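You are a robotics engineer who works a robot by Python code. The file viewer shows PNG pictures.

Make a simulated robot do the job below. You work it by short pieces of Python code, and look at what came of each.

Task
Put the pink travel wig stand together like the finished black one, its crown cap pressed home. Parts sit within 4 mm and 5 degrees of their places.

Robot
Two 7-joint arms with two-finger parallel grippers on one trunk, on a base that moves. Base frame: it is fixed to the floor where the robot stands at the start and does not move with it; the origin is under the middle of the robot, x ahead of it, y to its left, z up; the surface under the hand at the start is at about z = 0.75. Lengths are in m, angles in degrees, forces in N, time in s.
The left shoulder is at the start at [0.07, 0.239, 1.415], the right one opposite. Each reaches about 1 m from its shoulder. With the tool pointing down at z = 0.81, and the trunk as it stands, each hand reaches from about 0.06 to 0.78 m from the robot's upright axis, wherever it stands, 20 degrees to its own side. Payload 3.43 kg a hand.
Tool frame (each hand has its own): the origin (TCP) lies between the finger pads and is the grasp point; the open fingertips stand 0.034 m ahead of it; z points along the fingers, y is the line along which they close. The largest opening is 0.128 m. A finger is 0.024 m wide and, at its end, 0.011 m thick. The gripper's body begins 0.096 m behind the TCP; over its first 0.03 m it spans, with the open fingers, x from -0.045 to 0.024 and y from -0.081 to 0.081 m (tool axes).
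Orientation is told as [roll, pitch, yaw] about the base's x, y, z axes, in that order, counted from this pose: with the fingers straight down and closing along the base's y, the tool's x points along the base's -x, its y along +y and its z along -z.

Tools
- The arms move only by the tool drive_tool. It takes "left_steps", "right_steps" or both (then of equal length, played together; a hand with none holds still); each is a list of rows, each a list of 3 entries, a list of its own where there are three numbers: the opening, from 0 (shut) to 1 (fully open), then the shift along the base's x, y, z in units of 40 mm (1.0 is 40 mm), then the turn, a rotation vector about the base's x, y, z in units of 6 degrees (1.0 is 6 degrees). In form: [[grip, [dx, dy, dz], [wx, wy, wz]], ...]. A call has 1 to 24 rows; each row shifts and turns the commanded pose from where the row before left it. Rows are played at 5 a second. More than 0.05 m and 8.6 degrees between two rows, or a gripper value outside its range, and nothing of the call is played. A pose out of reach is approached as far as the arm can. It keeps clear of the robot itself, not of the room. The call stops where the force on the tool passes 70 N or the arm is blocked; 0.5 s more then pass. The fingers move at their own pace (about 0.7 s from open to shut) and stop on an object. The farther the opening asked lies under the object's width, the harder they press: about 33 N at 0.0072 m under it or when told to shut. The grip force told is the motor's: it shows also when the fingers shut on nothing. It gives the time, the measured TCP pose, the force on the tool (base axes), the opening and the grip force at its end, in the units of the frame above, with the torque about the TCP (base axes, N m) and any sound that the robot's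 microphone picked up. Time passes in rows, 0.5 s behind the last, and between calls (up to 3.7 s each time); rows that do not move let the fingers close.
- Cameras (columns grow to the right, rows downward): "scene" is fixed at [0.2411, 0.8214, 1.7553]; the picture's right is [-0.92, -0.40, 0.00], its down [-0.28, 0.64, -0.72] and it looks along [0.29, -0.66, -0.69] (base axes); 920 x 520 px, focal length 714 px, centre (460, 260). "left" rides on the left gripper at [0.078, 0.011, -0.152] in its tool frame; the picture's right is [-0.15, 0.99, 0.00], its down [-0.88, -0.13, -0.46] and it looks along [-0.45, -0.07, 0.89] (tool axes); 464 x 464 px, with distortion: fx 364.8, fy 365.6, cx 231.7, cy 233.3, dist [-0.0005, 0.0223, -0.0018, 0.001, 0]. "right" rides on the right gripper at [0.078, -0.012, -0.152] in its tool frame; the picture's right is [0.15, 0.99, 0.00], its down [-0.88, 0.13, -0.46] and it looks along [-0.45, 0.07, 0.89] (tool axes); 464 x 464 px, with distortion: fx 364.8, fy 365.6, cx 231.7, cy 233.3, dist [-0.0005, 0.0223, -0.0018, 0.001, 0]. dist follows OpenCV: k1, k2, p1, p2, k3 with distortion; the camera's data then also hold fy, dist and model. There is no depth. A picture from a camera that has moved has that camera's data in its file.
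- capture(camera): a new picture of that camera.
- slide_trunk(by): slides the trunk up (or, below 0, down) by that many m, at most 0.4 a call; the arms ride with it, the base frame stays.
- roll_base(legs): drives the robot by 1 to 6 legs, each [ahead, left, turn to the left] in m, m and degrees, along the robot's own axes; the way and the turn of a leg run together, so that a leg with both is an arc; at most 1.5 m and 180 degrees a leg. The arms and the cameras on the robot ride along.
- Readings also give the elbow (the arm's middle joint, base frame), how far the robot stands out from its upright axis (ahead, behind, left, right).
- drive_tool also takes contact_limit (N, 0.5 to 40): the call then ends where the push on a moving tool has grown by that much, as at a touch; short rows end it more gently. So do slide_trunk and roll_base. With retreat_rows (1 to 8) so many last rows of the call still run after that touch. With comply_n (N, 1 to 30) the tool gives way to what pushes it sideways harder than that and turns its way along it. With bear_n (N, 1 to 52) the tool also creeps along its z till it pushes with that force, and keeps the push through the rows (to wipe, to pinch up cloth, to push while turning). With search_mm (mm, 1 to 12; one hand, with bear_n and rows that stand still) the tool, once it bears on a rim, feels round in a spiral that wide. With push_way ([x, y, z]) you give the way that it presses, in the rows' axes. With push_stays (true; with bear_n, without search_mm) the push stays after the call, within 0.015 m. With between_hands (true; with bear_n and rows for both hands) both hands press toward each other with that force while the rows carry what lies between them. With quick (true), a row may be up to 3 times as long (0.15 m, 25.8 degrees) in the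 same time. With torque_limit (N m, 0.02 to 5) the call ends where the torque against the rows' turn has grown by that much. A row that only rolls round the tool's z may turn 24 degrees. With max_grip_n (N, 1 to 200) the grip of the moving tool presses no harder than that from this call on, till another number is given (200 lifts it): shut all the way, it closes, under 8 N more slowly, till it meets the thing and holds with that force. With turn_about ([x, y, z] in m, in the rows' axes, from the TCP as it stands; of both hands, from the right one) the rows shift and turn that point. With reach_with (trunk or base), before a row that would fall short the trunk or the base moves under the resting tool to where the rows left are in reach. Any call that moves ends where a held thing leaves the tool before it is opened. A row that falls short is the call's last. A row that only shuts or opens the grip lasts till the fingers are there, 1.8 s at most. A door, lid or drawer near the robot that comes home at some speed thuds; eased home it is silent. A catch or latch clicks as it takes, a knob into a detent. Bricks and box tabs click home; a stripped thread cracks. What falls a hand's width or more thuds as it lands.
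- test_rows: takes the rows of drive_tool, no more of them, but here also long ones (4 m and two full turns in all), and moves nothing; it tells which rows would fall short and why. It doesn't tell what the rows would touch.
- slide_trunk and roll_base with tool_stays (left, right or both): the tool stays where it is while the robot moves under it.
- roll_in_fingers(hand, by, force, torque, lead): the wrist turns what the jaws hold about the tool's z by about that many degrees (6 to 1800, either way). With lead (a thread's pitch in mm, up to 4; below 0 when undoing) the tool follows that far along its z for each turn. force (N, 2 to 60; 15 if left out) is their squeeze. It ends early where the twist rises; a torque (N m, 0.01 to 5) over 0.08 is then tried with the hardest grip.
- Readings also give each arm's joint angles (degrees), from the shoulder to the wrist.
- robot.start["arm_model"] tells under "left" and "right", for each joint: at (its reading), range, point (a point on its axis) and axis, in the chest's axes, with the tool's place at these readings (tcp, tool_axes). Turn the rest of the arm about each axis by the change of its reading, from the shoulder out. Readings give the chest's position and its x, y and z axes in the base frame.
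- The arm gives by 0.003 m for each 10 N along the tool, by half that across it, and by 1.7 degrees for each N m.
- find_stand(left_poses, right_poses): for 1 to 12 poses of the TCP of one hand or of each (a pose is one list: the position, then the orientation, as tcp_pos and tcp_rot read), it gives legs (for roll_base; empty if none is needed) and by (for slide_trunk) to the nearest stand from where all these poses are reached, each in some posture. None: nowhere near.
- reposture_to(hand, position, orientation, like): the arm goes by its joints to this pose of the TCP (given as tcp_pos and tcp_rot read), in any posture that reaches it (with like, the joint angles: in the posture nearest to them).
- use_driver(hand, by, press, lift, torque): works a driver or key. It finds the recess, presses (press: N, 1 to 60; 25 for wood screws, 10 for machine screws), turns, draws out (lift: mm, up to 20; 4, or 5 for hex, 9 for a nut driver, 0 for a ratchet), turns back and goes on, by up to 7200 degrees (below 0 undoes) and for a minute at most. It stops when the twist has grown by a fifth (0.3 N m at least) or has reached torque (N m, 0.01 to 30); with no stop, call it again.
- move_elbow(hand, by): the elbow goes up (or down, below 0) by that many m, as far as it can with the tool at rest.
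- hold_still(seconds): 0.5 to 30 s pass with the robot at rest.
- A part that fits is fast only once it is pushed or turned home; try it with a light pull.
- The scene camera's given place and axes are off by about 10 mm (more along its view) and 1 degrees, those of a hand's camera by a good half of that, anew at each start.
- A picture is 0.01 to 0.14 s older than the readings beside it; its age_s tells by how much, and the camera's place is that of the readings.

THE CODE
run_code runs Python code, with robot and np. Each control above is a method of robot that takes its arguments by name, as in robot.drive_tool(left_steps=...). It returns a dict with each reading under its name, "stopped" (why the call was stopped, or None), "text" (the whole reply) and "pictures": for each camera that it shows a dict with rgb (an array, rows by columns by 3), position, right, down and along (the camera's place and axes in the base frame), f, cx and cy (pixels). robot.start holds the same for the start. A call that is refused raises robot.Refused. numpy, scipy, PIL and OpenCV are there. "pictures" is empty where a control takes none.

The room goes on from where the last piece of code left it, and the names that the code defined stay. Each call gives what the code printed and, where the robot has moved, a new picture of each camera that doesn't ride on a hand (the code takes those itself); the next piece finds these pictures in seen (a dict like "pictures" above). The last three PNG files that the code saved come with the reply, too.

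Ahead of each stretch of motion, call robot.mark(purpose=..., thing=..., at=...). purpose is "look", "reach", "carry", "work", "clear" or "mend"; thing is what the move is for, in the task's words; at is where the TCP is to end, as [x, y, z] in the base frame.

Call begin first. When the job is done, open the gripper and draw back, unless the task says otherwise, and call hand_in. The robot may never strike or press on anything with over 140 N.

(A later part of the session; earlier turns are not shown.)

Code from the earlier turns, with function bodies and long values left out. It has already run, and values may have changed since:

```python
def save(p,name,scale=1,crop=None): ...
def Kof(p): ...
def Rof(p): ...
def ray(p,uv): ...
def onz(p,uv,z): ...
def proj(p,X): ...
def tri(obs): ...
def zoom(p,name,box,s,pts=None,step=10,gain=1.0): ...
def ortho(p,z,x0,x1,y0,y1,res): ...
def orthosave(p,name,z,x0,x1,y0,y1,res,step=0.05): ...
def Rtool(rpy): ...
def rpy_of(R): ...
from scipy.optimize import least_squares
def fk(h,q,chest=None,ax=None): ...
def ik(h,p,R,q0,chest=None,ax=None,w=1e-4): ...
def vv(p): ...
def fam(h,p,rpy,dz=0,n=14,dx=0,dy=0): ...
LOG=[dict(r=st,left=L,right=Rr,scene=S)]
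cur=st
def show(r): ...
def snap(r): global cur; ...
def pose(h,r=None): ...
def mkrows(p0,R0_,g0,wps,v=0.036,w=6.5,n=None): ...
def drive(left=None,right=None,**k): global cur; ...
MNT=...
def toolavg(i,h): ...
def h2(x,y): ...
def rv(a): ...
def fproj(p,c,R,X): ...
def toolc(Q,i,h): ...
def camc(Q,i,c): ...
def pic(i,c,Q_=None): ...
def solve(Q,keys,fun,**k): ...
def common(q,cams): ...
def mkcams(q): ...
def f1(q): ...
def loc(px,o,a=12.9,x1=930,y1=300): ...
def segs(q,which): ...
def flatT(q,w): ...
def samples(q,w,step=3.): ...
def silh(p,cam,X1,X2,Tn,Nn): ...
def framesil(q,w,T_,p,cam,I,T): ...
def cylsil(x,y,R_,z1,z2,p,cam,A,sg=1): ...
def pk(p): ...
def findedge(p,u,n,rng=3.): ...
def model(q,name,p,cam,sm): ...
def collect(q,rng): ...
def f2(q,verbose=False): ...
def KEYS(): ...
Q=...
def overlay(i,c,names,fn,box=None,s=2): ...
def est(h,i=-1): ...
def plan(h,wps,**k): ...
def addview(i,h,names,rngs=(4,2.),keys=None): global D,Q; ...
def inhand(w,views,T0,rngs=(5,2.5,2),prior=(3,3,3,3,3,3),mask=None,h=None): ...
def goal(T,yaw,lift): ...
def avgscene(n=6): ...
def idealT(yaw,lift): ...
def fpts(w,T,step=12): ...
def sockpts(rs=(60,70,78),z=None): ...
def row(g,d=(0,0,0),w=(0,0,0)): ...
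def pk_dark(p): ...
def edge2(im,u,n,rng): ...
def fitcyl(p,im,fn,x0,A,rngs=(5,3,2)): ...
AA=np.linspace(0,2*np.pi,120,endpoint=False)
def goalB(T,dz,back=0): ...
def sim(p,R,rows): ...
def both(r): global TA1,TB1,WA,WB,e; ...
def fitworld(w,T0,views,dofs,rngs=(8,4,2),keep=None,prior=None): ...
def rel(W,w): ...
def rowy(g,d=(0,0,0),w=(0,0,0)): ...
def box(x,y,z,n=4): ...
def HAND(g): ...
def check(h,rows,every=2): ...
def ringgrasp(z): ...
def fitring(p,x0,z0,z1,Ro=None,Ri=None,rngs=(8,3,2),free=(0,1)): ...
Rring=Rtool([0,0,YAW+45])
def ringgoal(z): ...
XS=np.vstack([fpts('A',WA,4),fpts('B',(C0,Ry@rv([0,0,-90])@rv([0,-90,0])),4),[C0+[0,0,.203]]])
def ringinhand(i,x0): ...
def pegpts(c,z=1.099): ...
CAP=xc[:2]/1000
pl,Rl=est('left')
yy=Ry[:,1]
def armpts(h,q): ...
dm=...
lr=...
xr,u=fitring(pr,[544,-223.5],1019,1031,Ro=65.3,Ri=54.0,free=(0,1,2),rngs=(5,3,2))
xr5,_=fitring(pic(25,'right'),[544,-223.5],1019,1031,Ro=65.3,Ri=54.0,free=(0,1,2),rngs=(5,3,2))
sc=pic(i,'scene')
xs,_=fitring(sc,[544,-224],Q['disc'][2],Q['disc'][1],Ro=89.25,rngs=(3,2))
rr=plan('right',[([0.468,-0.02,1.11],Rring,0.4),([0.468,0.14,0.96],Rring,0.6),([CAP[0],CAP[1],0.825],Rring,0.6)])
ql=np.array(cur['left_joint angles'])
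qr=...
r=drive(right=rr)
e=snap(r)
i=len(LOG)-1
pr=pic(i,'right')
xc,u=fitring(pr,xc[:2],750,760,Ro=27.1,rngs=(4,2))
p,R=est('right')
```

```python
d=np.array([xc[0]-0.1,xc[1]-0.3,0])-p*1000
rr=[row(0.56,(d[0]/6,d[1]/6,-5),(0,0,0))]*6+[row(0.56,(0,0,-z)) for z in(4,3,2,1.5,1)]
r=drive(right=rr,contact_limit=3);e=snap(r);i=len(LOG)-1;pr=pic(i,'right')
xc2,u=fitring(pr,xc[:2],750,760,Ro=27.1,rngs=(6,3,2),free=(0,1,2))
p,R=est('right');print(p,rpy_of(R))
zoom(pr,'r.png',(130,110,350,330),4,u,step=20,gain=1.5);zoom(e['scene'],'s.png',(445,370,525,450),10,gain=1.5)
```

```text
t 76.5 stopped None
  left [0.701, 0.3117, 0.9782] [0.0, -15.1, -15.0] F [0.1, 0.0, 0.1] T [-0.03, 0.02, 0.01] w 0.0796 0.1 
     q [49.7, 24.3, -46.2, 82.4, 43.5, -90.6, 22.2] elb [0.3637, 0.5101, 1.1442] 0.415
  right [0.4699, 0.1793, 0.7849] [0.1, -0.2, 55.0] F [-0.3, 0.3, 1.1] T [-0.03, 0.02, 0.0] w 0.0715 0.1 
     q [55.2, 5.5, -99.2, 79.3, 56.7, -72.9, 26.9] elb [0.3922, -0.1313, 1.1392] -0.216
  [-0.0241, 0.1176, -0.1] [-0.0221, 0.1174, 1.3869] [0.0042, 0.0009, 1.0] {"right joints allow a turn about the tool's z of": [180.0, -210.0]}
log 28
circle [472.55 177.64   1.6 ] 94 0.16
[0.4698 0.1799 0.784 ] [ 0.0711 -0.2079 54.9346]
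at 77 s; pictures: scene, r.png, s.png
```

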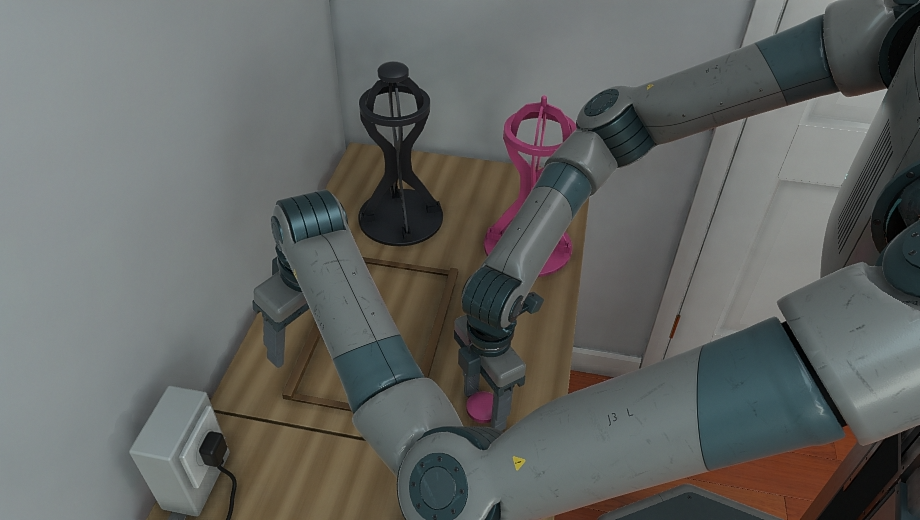

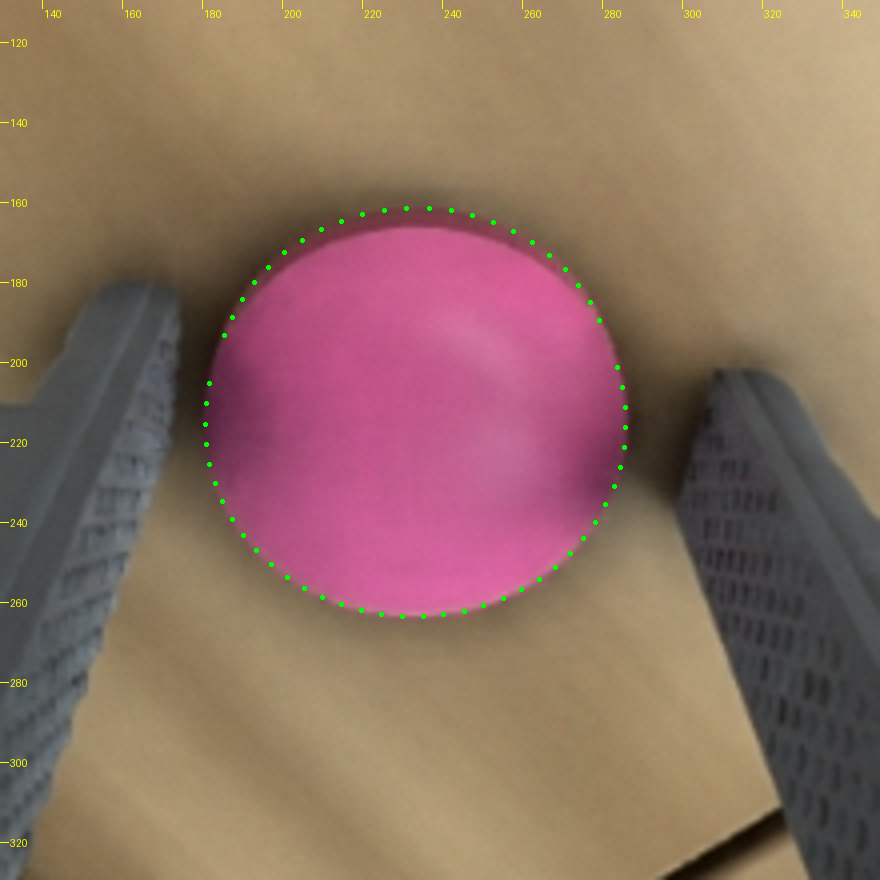

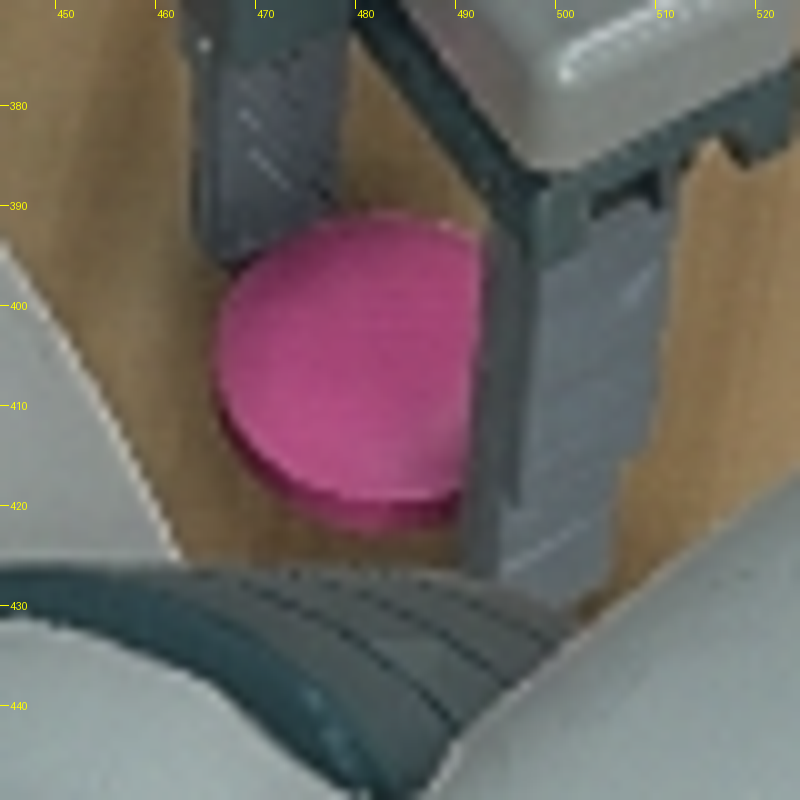

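```python
r=drive(right=[row(0.47,(1.3,-0.9,0)),row(0)]);e=snap(r);i=len(LOG)-1;pr=pic(i,'right')
def capinhand(i,x0,free=(0,1,3,4)):
    p=LOG[i]['right'];d=Q['mright'];cam=(MNT['right'][0]+d[:3]/1000,MNT['right'][1]@rv(d[3:]));x=np.array(x0,float);free=list(free)
    A=AA[abs(np.sin(AA))<0.8]
    md=lambda x,A:cylsil(x[0],x[1],x[3],x[2],x[2]-x[4],p,cam,A)
    for rng in(6,3,2):
        E,ok=findedge(p,*md(x,A),rng)
        def f(y):
            xx=x.copy();xx[free]=y;u,n=md(xx,A[ok]);return np.sum((E[ok]-u)*n,1)/.4
        s=least_squares(f,x[free],loss='cauchy');x[free]=s.x
    print('cap in hand',x.round(2),len(s.fun),(np.median(abs(s.fun))*.4).round(2));return x,md(x,AA[::3])[0]
k0,u=capinhand(i,[0,0,34,27.4,9])
zoom(pr,'r.png',(130,110,350,330),4,u,step=20,gain=1.5)
```

```text
t 77.5 stopped None
  left [0.7011, 0.3116, 0.978] [0.0, -15.1, -15.0] F [0.6, 0.7, -0.4] T [-0.01, 0.0, 0.0] w 0.0796 0.1 
     q [49.7, 24.3, -46.2, 82.4, 43.5, -90.6, 22.1] elb [0.3574, 0.5104, 1.1424] 0.417
  right [0.472, 0.1775, 0.7845] [0.2, 0.0, 55.0] F [-0.2, 1.0, 1.7] T [-0.01, -0.02, 0.0] w 0.0533 32.3 
     q [55.3, 5.6, -99.1, 78.9, 57.0, -73.0, 26.4] elb [0.392, -0.1308, 1.1359] -0.216
  [-0.0241, 0.1176, -0.1] [-0.0219, 0.1174, 1.3869] [0.0044, 0.0009, 1.0] {"right joints allow a turn about the tool's z of": [180.0, -210.0]}
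log 29
cap in hand [ 0.48 -0.61 34.   26.93 11.26] 55 0.1
at 78 s; pictures: scene, r.png
```

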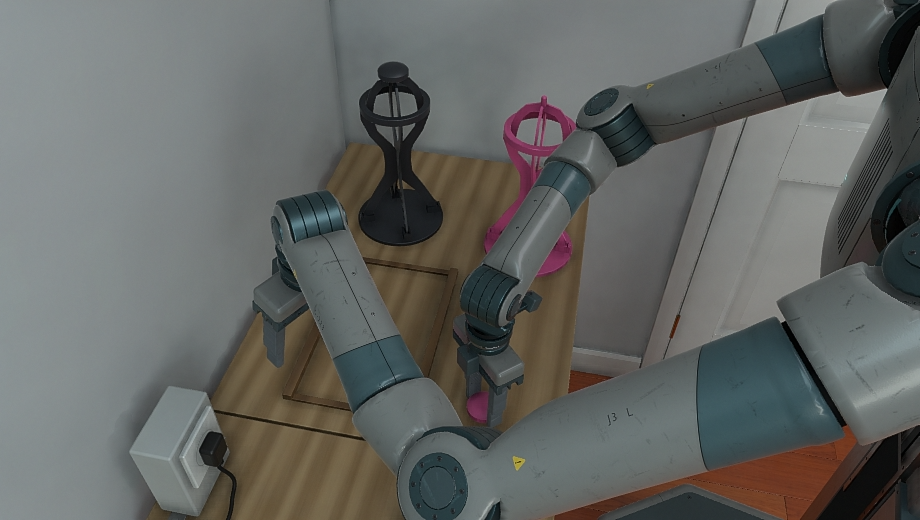

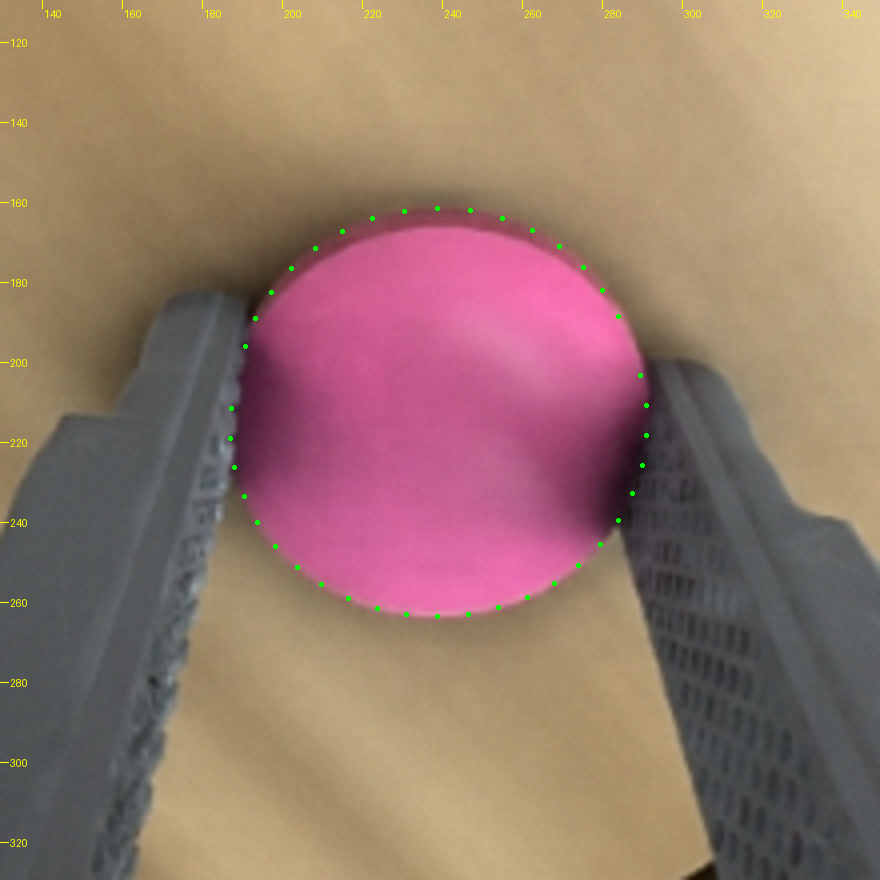

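```python
CT=np.array([0.3,-0.6,34])/1000
p,R=est('right');g=np.array([0.5435,-0.2232,1.112])-Rring@CT
rr=plan('right',[(p+[0,-0.003,0.05],Rring,0),([0.485,0.06,1.05],Rring,0),([0.523,-0.13,1.152],Rring,0),(g,Rring,0)])
check('right',rr,3)
robot.mark(purpose='carry',thing='pink crown cap',at=(g-[0,0,0.024]).tolist())
r=drive(right=rr)
def caplook(r):
    global e,i,pr,k1,xr,cc,p,R
    e=snap(r);i=len(LOG)-1;pr=pic(i,'right')
    xr,u=fitring(pr,[543.5,-223.2],1020,1032,Ro=65.3,Ri=54.0,free=(0,1,2),rngs=(5,3,2))
    p,R=est('right');cc=p+R@CT;print('cap',cc,rpy_of(R),'to go',(np.r_[xr[:2],1020+xr[2]+78.8]-cc*1000).round(2))
    d=Q['mright'];cam=(MNT['right'][0]+d[:3]/1000,MNT['right'][1]@rv(d[3:]))
    u2=cylsil(k0[0],k0[1],k0[3],k0[2],k0[2]-k0[4],e['right'],cam,AA[::4])[0]
    zoom(pr,'r.png',(120,30,380,290),4,np.vstack([u,u2]),step=20,gain=1.2)
    zoom(avgscene(4),'s.png',(495,50,595,160),9,gain=1.5)
caplook(r)
```

```text
[0.471 0.178 0.799] zmin 0.765 daxis 0.310 dblack 0.422 vmin -0.033 [ 56.   6. -99.  80.  58. -74.  26.] -0.22 0.0
[0.473 0.162 0.892] zmin 0.858 daxis 0.295 dblack 0.411 vmin -0.048 [ 63.  10. -95.  93.  62. -82.  31.] -0.26 0.0
[0.478 0.115 0.984] zmin 0.950 daxis 0.249 dblack 0.375 vmin -0.096 [ 70.  18. -91. 105.  69. -88.  33.] -0.31 0.0
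[0.486 0.054 1.056] zmin 1.022 daxis 0.265 dblack 0.333 vmin -0.156 [ 75.  26. -87. 112.  77. -92.  31.] -0.37 0.0
[ 0.501 -0.024  1.116] zmin 1.082 daxis 0.186 dblack 0.276 vmin -0.236 [ 80.  36. -83. 115.  83. -94.  24.] -0.43 0.0
[ 0.52  -0.116  1.151] zmin 1.117 daxis 9.000 dblack 0.217 vmin -0.330 [ 83.  47. -80. 114.  87. -96.  12.] -0.48 0.0
[ 0.54  -0.208  1.148] zmin 1.114 daxis 9.000 dblack 0.190 vmin -0.424 [ 82.  55. -80. 109.  87. -95.  -2.] -0.51 0.0
[ 0.543 -0.223  1.146] zmin 1.112 daxis 9.000 dblack 0.189 vmin -0.439 [ 82.  56. -80. 107.  87. -95.  -5.] -0.52 0.0
20 every row is in reach
t 82.7 stopped None
  left [0.7022, 0.3099, 0.9798] [0.1, -15.1, -15.0] F [0.2, 0.6, -0.5] T [0.01, 0.0, 0.01] w 0.0796 0.0 
     q [49.7, 24.3, -46.2, 82.4, 43.5, -90.7, 22.2] elb [0.3574, 0.5104, 1.1424] 0.417
  right [0.5421, -0.2237, 1.1473] [-0.1, 0.0, 55.0] F [-0.6, 0.2, -0.2] T [0.0, 0.0, 0.0] w 0.0533 33.0 
     q [83.0, 57.1, -80.4, 109.0, 87.3, -94.6, -3.4] elb [0.3028, -0.4636, 1.3632] -0.52
  [-0.0241, 0.1176, -0.1] [-0.0204, 0.1148, 1.385] [0.0043, -0.0008, 1.0] {"right joints allow a turn about the tool's z of": [170.0, -160.0]}
log 30
circle [ 543.06 -223.35    0.87] 88 0.11
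cap [ 0.542  -0.2243  1.1137] [-0.0842  0.0289 54.9662] to go [  1.01   0.94 -14.05]
at 83 s; pictures: scene, r.png, s.png
```

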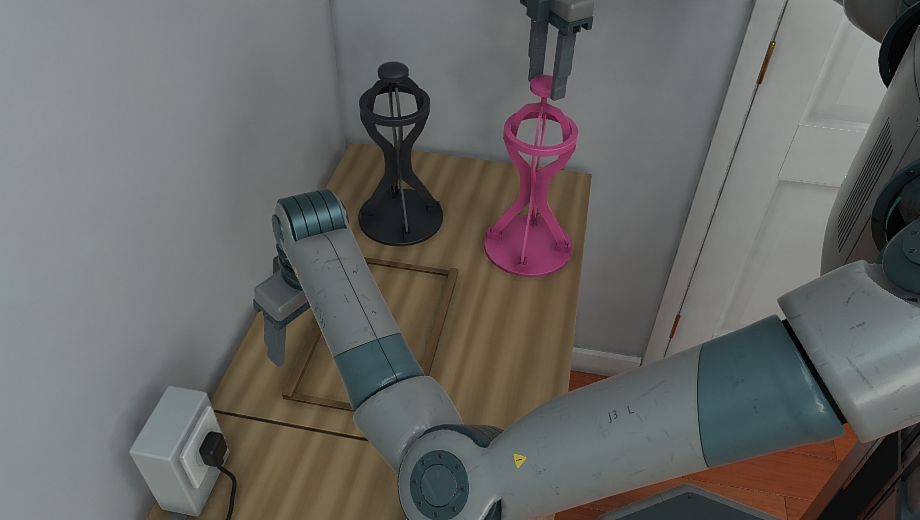

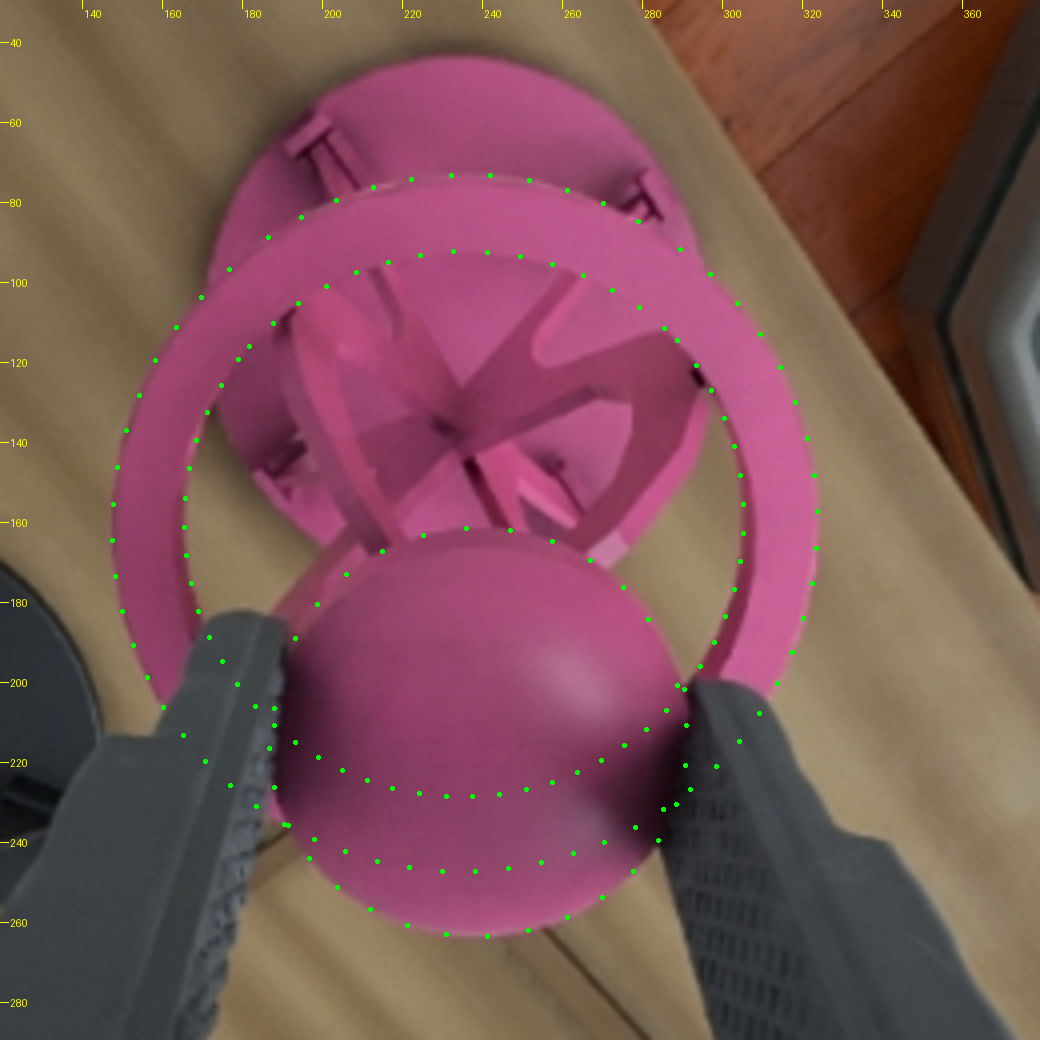

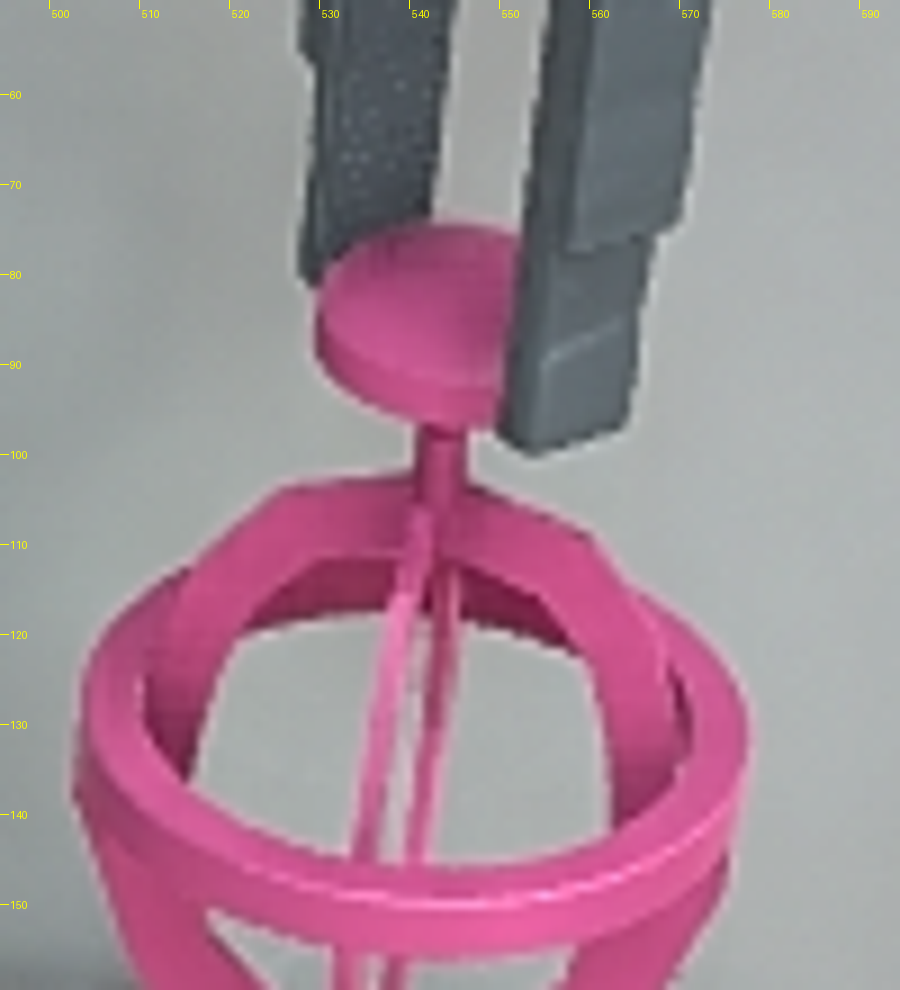

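```python
r=drive(right=[row(0,(0.5,0.45,-4.5)),row(0,(0.5,0.45,-4.5)),row(0,(0,0,-2.5))]);caplook(r)
```

```text
t 83.8 stopped None
  left [0.7022, 0.31, 0.9798] [0.1, -15.1, -15.0] F [-0.3, -0.1, 0.0] T [-0.02, 0.01, -0.03] w 0.0796 0.1 
     q [49.7, 24.3, -46.2, 82.4, 43.5, -90.7, 22.2] elb [0.3574, 0.5104, 1.1424] 0.417
  right [0.5428, -0.2225, 1.1351] [-0.1, 0.0, 55.0] F [0.7, 0.7, 0.2] T [-0.01, 0.0, -0.01] w 0.0533 33.2 
     q [81.9, 56.9, -80.8, 108.8, 86.3, -93.6, -3.4] elb [0.3045, -0.4655, 1.3541] -0.522
  [-0.0241, 0.1176, -0.1] [-0.0204, 0.1148, 1.385] [0.0043, -0.0007, 1.0] {"right joints allow a turn about the tool's z of": [170.0, -160.0]}
log 31
circle [ 543.31 -222.76    0.4 ] 91 0.13
cap [ 0.543  -0.2222  1.1015] [-0.0897  0.0129 55.0363] to go [ 0.28 -0.61 -2.28]
at 84 s; pictures: scene, r.png, s.png
```

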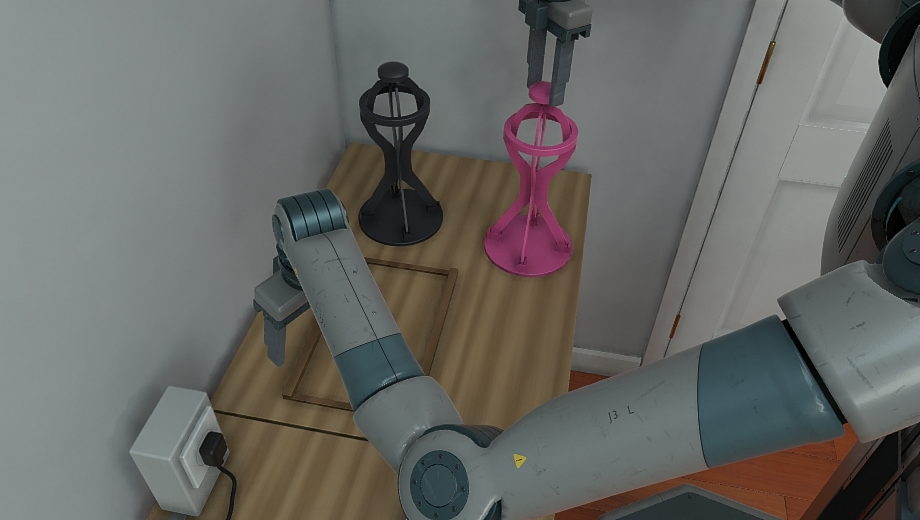

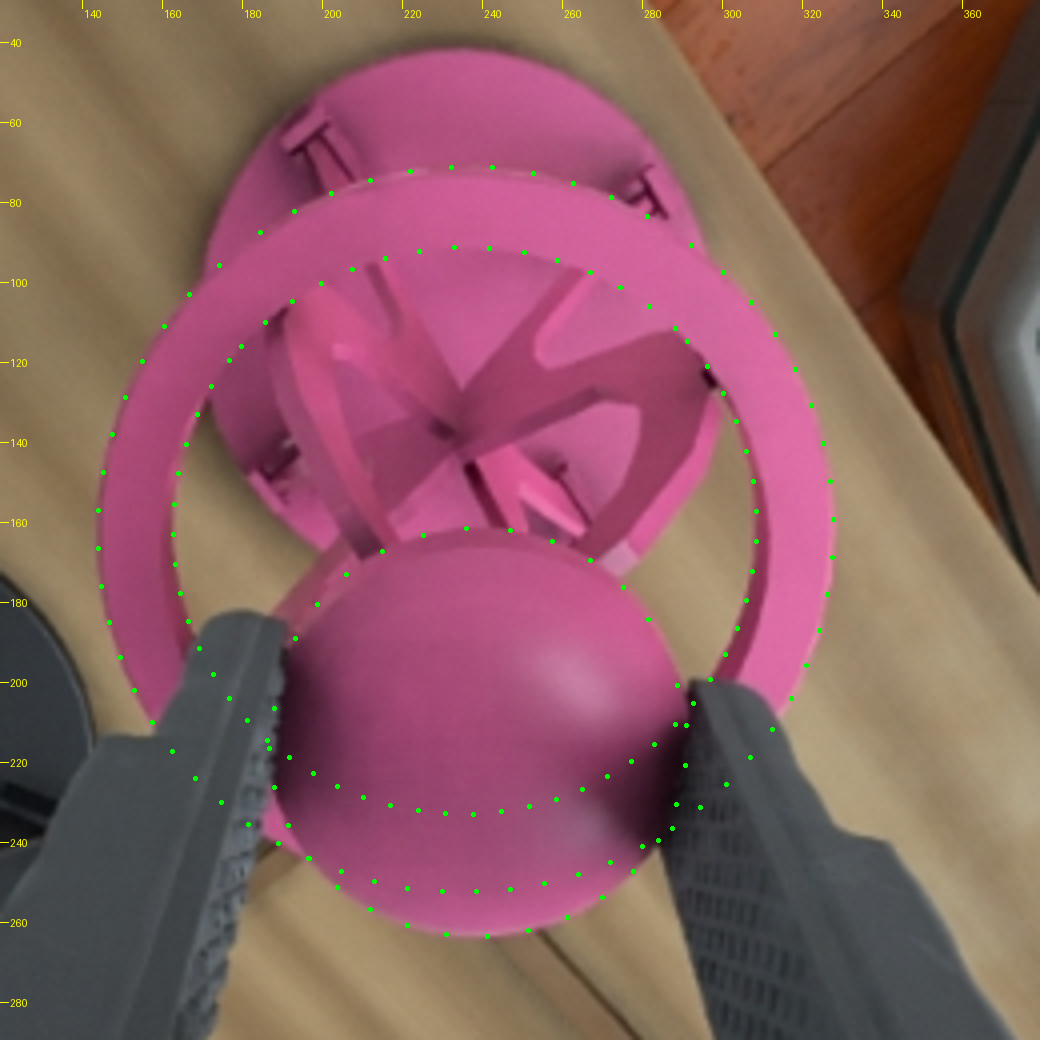

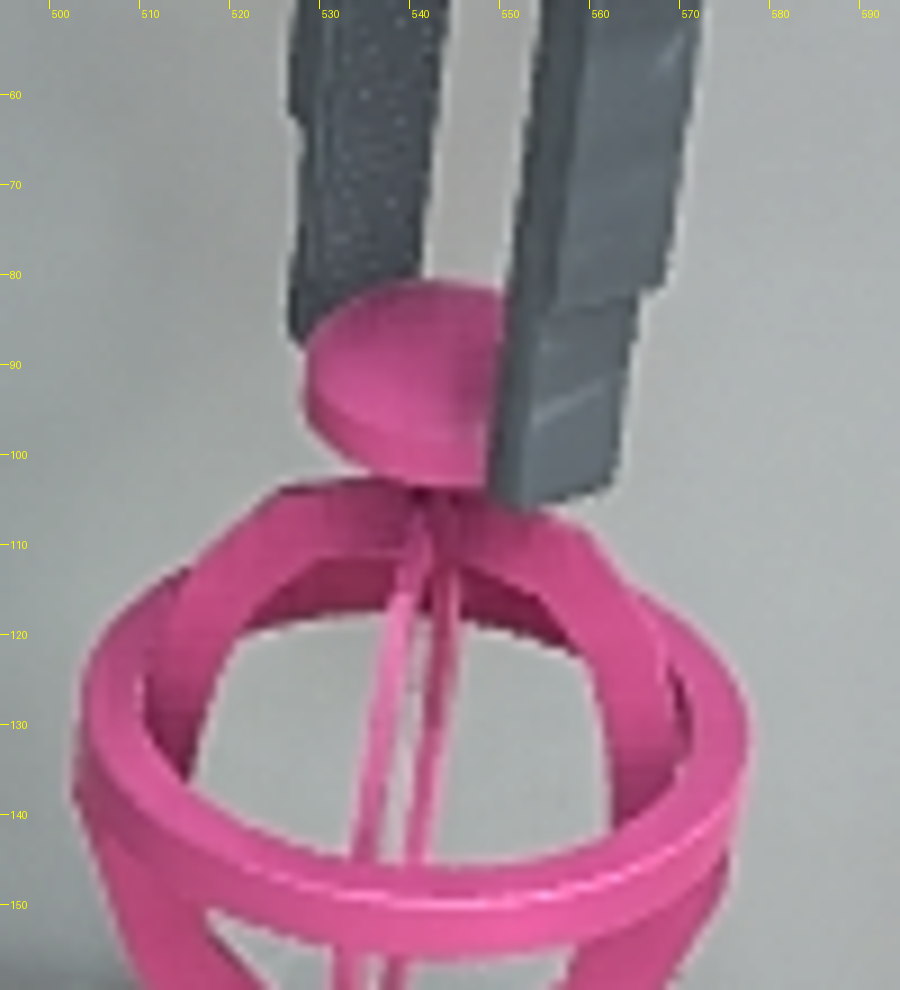

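```python
robot.mark(purpose='work',thing='pink crown cap',at=[0.543,-0.2228,1.121])
r=drive(right=[row(0,(0.15,-0.3,-1.2))]*2+[row(0,(0,0,-1.2))]*12,contact_limit=7);caplook(r)
```

```text
t 87.2 stopped stopped in row 14 (right hand): the force on the tool changed by as much as was asked; the commanded pose now lies on the row's line, as far along as the tool got
  left [0.7023, 0.3098, 0.9797] [0.1, -15.1, -15.0] F [-0.1, -0.4, -0.3] T [-0.01, -0.03, 0.0] w 0.0796 0.0 
     q [49.7, 24.3, -46.2, 82.3, 43.5, -90.6, 22.1] elb [0.3574, 0.5104, 1.1424] 0.417
  right [0.5437, -0.2228, 1.1229] [-0.1, 0.0, 55.0] F [-0.3, -0.8, 0.8] T [0.02, 0.02, -0.02] w 0.0533 33.0 
     q [80.6, 56.9, -81.0, 108.6, 85.2, -92.6, -3.7] elb [0.3031, -0.4648, 1.3488] -0.521
  [-0.0241, 0.1176, -0.1] [-0.0204, 0.1148, 1.3849] [0.0042, -0.0007, 1.0] {"right joints allow a turn about the tool's z of": [170.0, -160.0], 'stopped in row 14 (right hand)': "the force on the tool changed by as much as was asked; the commanded pose now lies on the row's line, as far along as the tool got"}
log 32
circle [ 543.69 -222.87    0.17] 104 0.11
cap [ 0.5441 -0.2228  1.0886] [-0.0943  0.0098 55.0042] to go [-0.37 -0.06 10.39]
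at 87 s; pictures: scene, r.png, s.png
```

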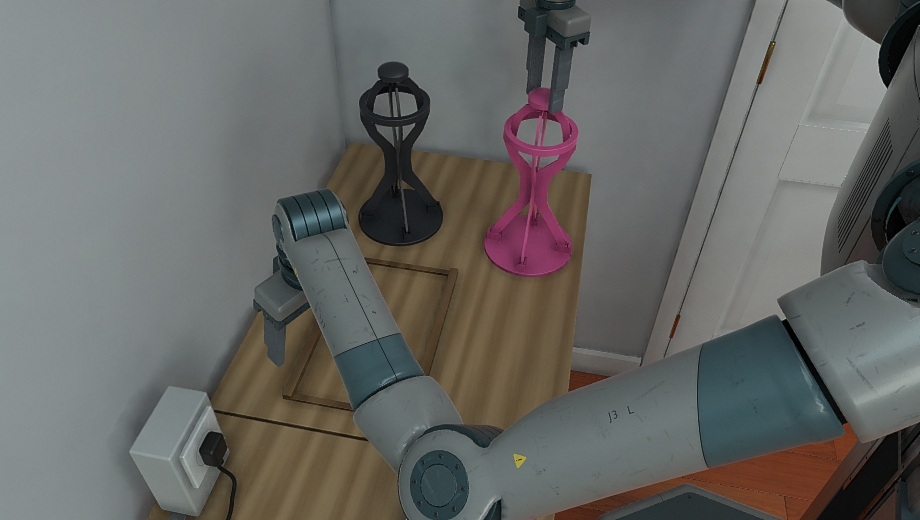

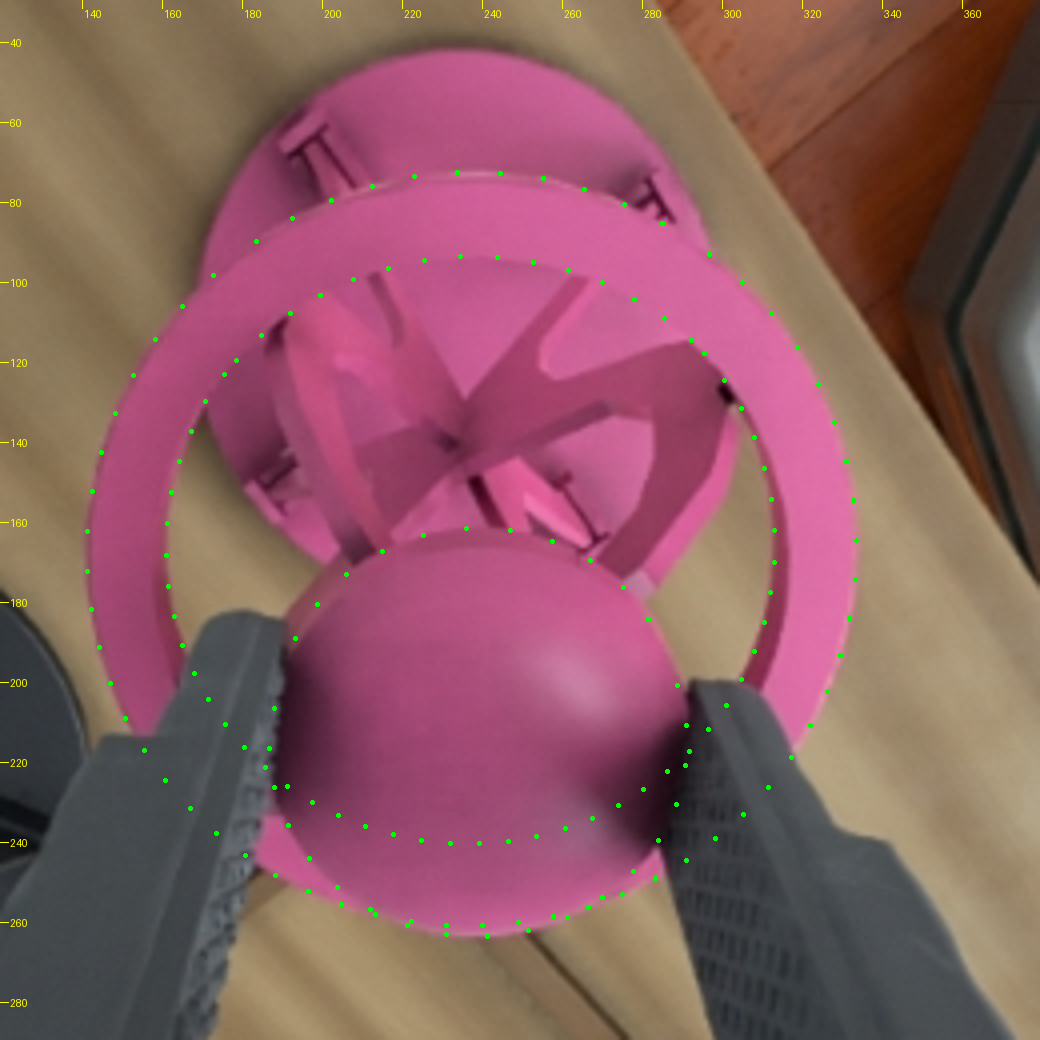

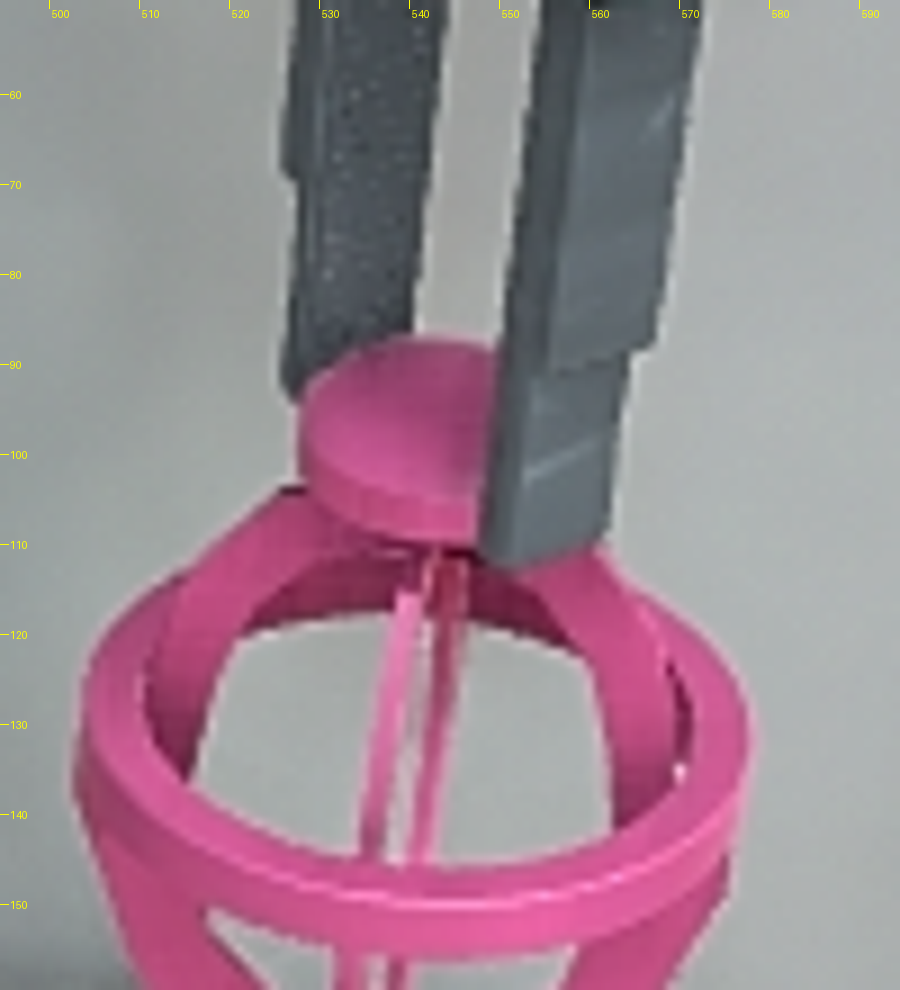

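```python
r=drive(right=[row(0,(0,0,-1.0))]*10+[row(0)]*2,contact_limit=28);print(r['text'][-420:]);caplook(r)
```

```text
ngles: [80.3, 56.7, -80.9, 108.3, 84.9, -92.4, -3.7]
right_elbow: [0.3027, -0.4603, 1.3471]
right joints allow a turn about the tool's z of: [170.0, -160.0]
trunk travel left (down, up): [-0.866, 0.074]
robot x, y, heading: [-0.0241, 0.1176, -0.1]
stands out: [0.761, 0.299, 0.482, 0.657]
chest position: [-0.0235, 0.1153, 1.3841]
chest axes: [[1.0, 0.0025, -0.0026], [-0.0025, 1.0, 0.0], [0.0026, 0.0, 1.0]]
heard: snap
t 89.7 stopped None
  left [0.7011, 0.3115, 0.9791] [0.1, -15.1, -15.0] F [1.0, -0.5, -0.2] T [0.0, -0.03, 0.02] w 0.0796 0.0 
     q [49.8, 24.2, -46.2, 82.1, 43.5, -90.5, 22.0] elb [0.3574, 0.5104, 1.1424] 0.417
  right [0.5434, -0.2222, 1.1212] [-0.3, 0.1, 54.9] F [-0.6, -0.3, 17.9] T [-0.05, 0.1, -0.06] w 0.0532 33.0 
     q [80.3, 56.7, -80.9, 108.3, 84.9, -92.4, -3.7] elb [0.3027, -0.4603, 1.3471] -0.517
  [-0.0241, 0.1176, -0.1] [-0.0235, 0.1153, 1.3841] [0.0026, 0.0, 1.0] {'left_mean force': [0.31, 0.02, -0.01], 'right_mean force': [-0.25, -0.86, 17.47], "right joints allow a turn about the tool's z of": [170.0, -160.0], 'heard': 'snap'}
log 33
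circle [ 543.21 -223.16   -0.15] 107 0.1
cap [ 0.5439 -0.2227  1.087 ] [-0.2277  0.0058 54.9076] to go [-0.67 -0.43 11.67]
at 90 s; pictures: scene, r.png, s.png
```

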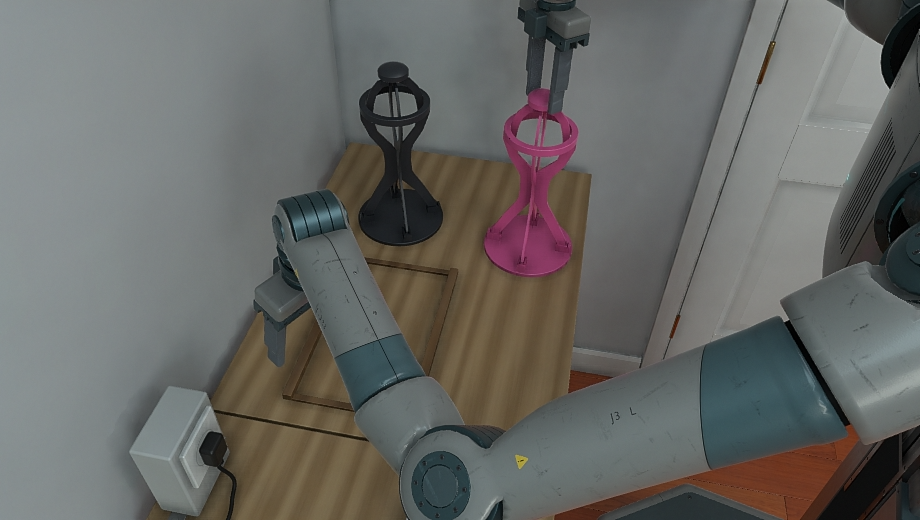

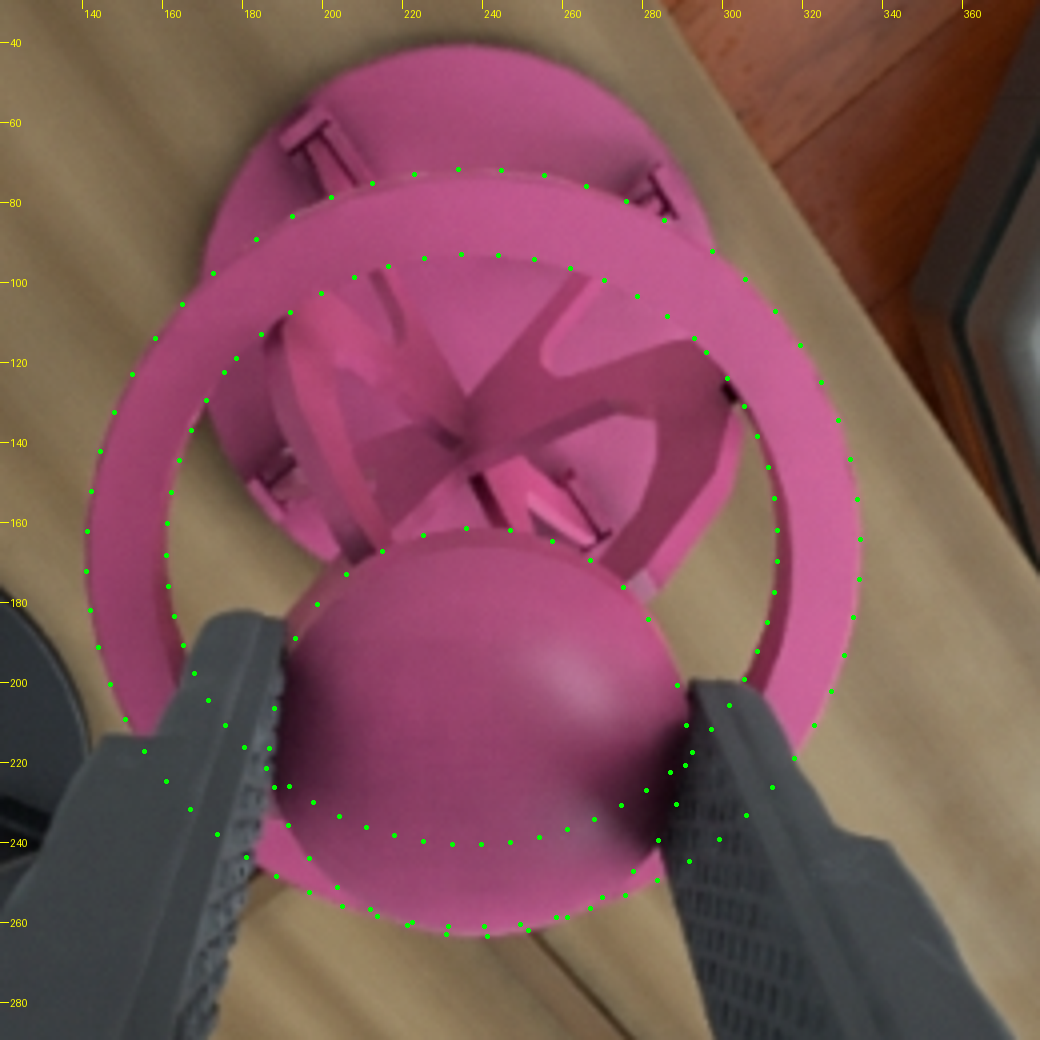

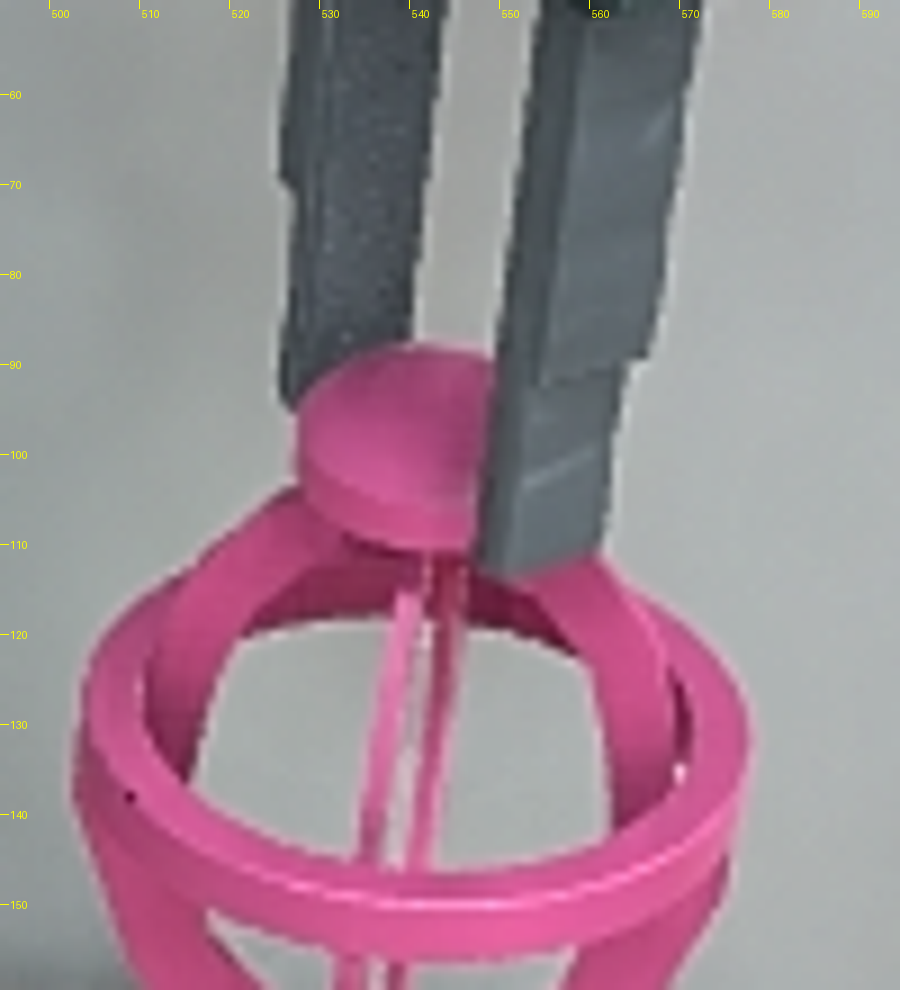

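```python
r=drive(right=[row(0,(0,0,3))]*2+[row(0,(0,0,2)),row(0,(0,0,1.5)),row(0,(0,0,1.5))]+[row(0)]*2);print(r['text'][-120:]);caplook(r)
```

```text
position: [-0.0222, 0.1151, 1.3856]
chest axes: [[1.0, 0.0026, -0.0044], [-0.0026, 1.0, 0.0008], [0.0044, -0.0008, 1.0]]
t 91.2 stopped None
  left [0.7014, 0.3098, 0.9792] [0.1, -15.0, -15.0] F [0.2, -0.4, 0.3] T [-0.01, 0.03, -0.01] w 0.0796 0.0 
     q [49.7, 24.3, -46.2, 82.4, 43.5, -90.7, 22.2] elb [0.3574, 0.5104, 1.1424] 0.417
  right [0.5448, -0.2226, 1.1234] [-0.2, -0.1, 55.0] F [-0.2, -0.7, -1.0] T [0.0, -0.03, -0.05] w 0.0532 33.2 
     q [80.5, 56.8, -80.8, 108.6, 85.2, -92.8, -3.6] elb [0.302, -0.4643, 1.3455] -0.52
  [-0.0241, 0.1176, -0.1] [-0.0222, 0.1151, 1.3856] [0.0044, -0.0008, 1.0] {'left_mean force': [-0.25, -0.02, 0.41], 'right_mean force': [-0.37, 0.18, -1.28], "right joints allow a turn about the tool's z of": [170.0, -160.0]}
log 34
circle [ 544.73 -222.88    1.31] 106 0.1
cap [ 0.5454 -0.2225  1.0885] [-0.1461 -0.0313 54.9836] to go [-0.67 -0.42 11.61]
at 91 s; pictures: scene, r.png, s.png
```

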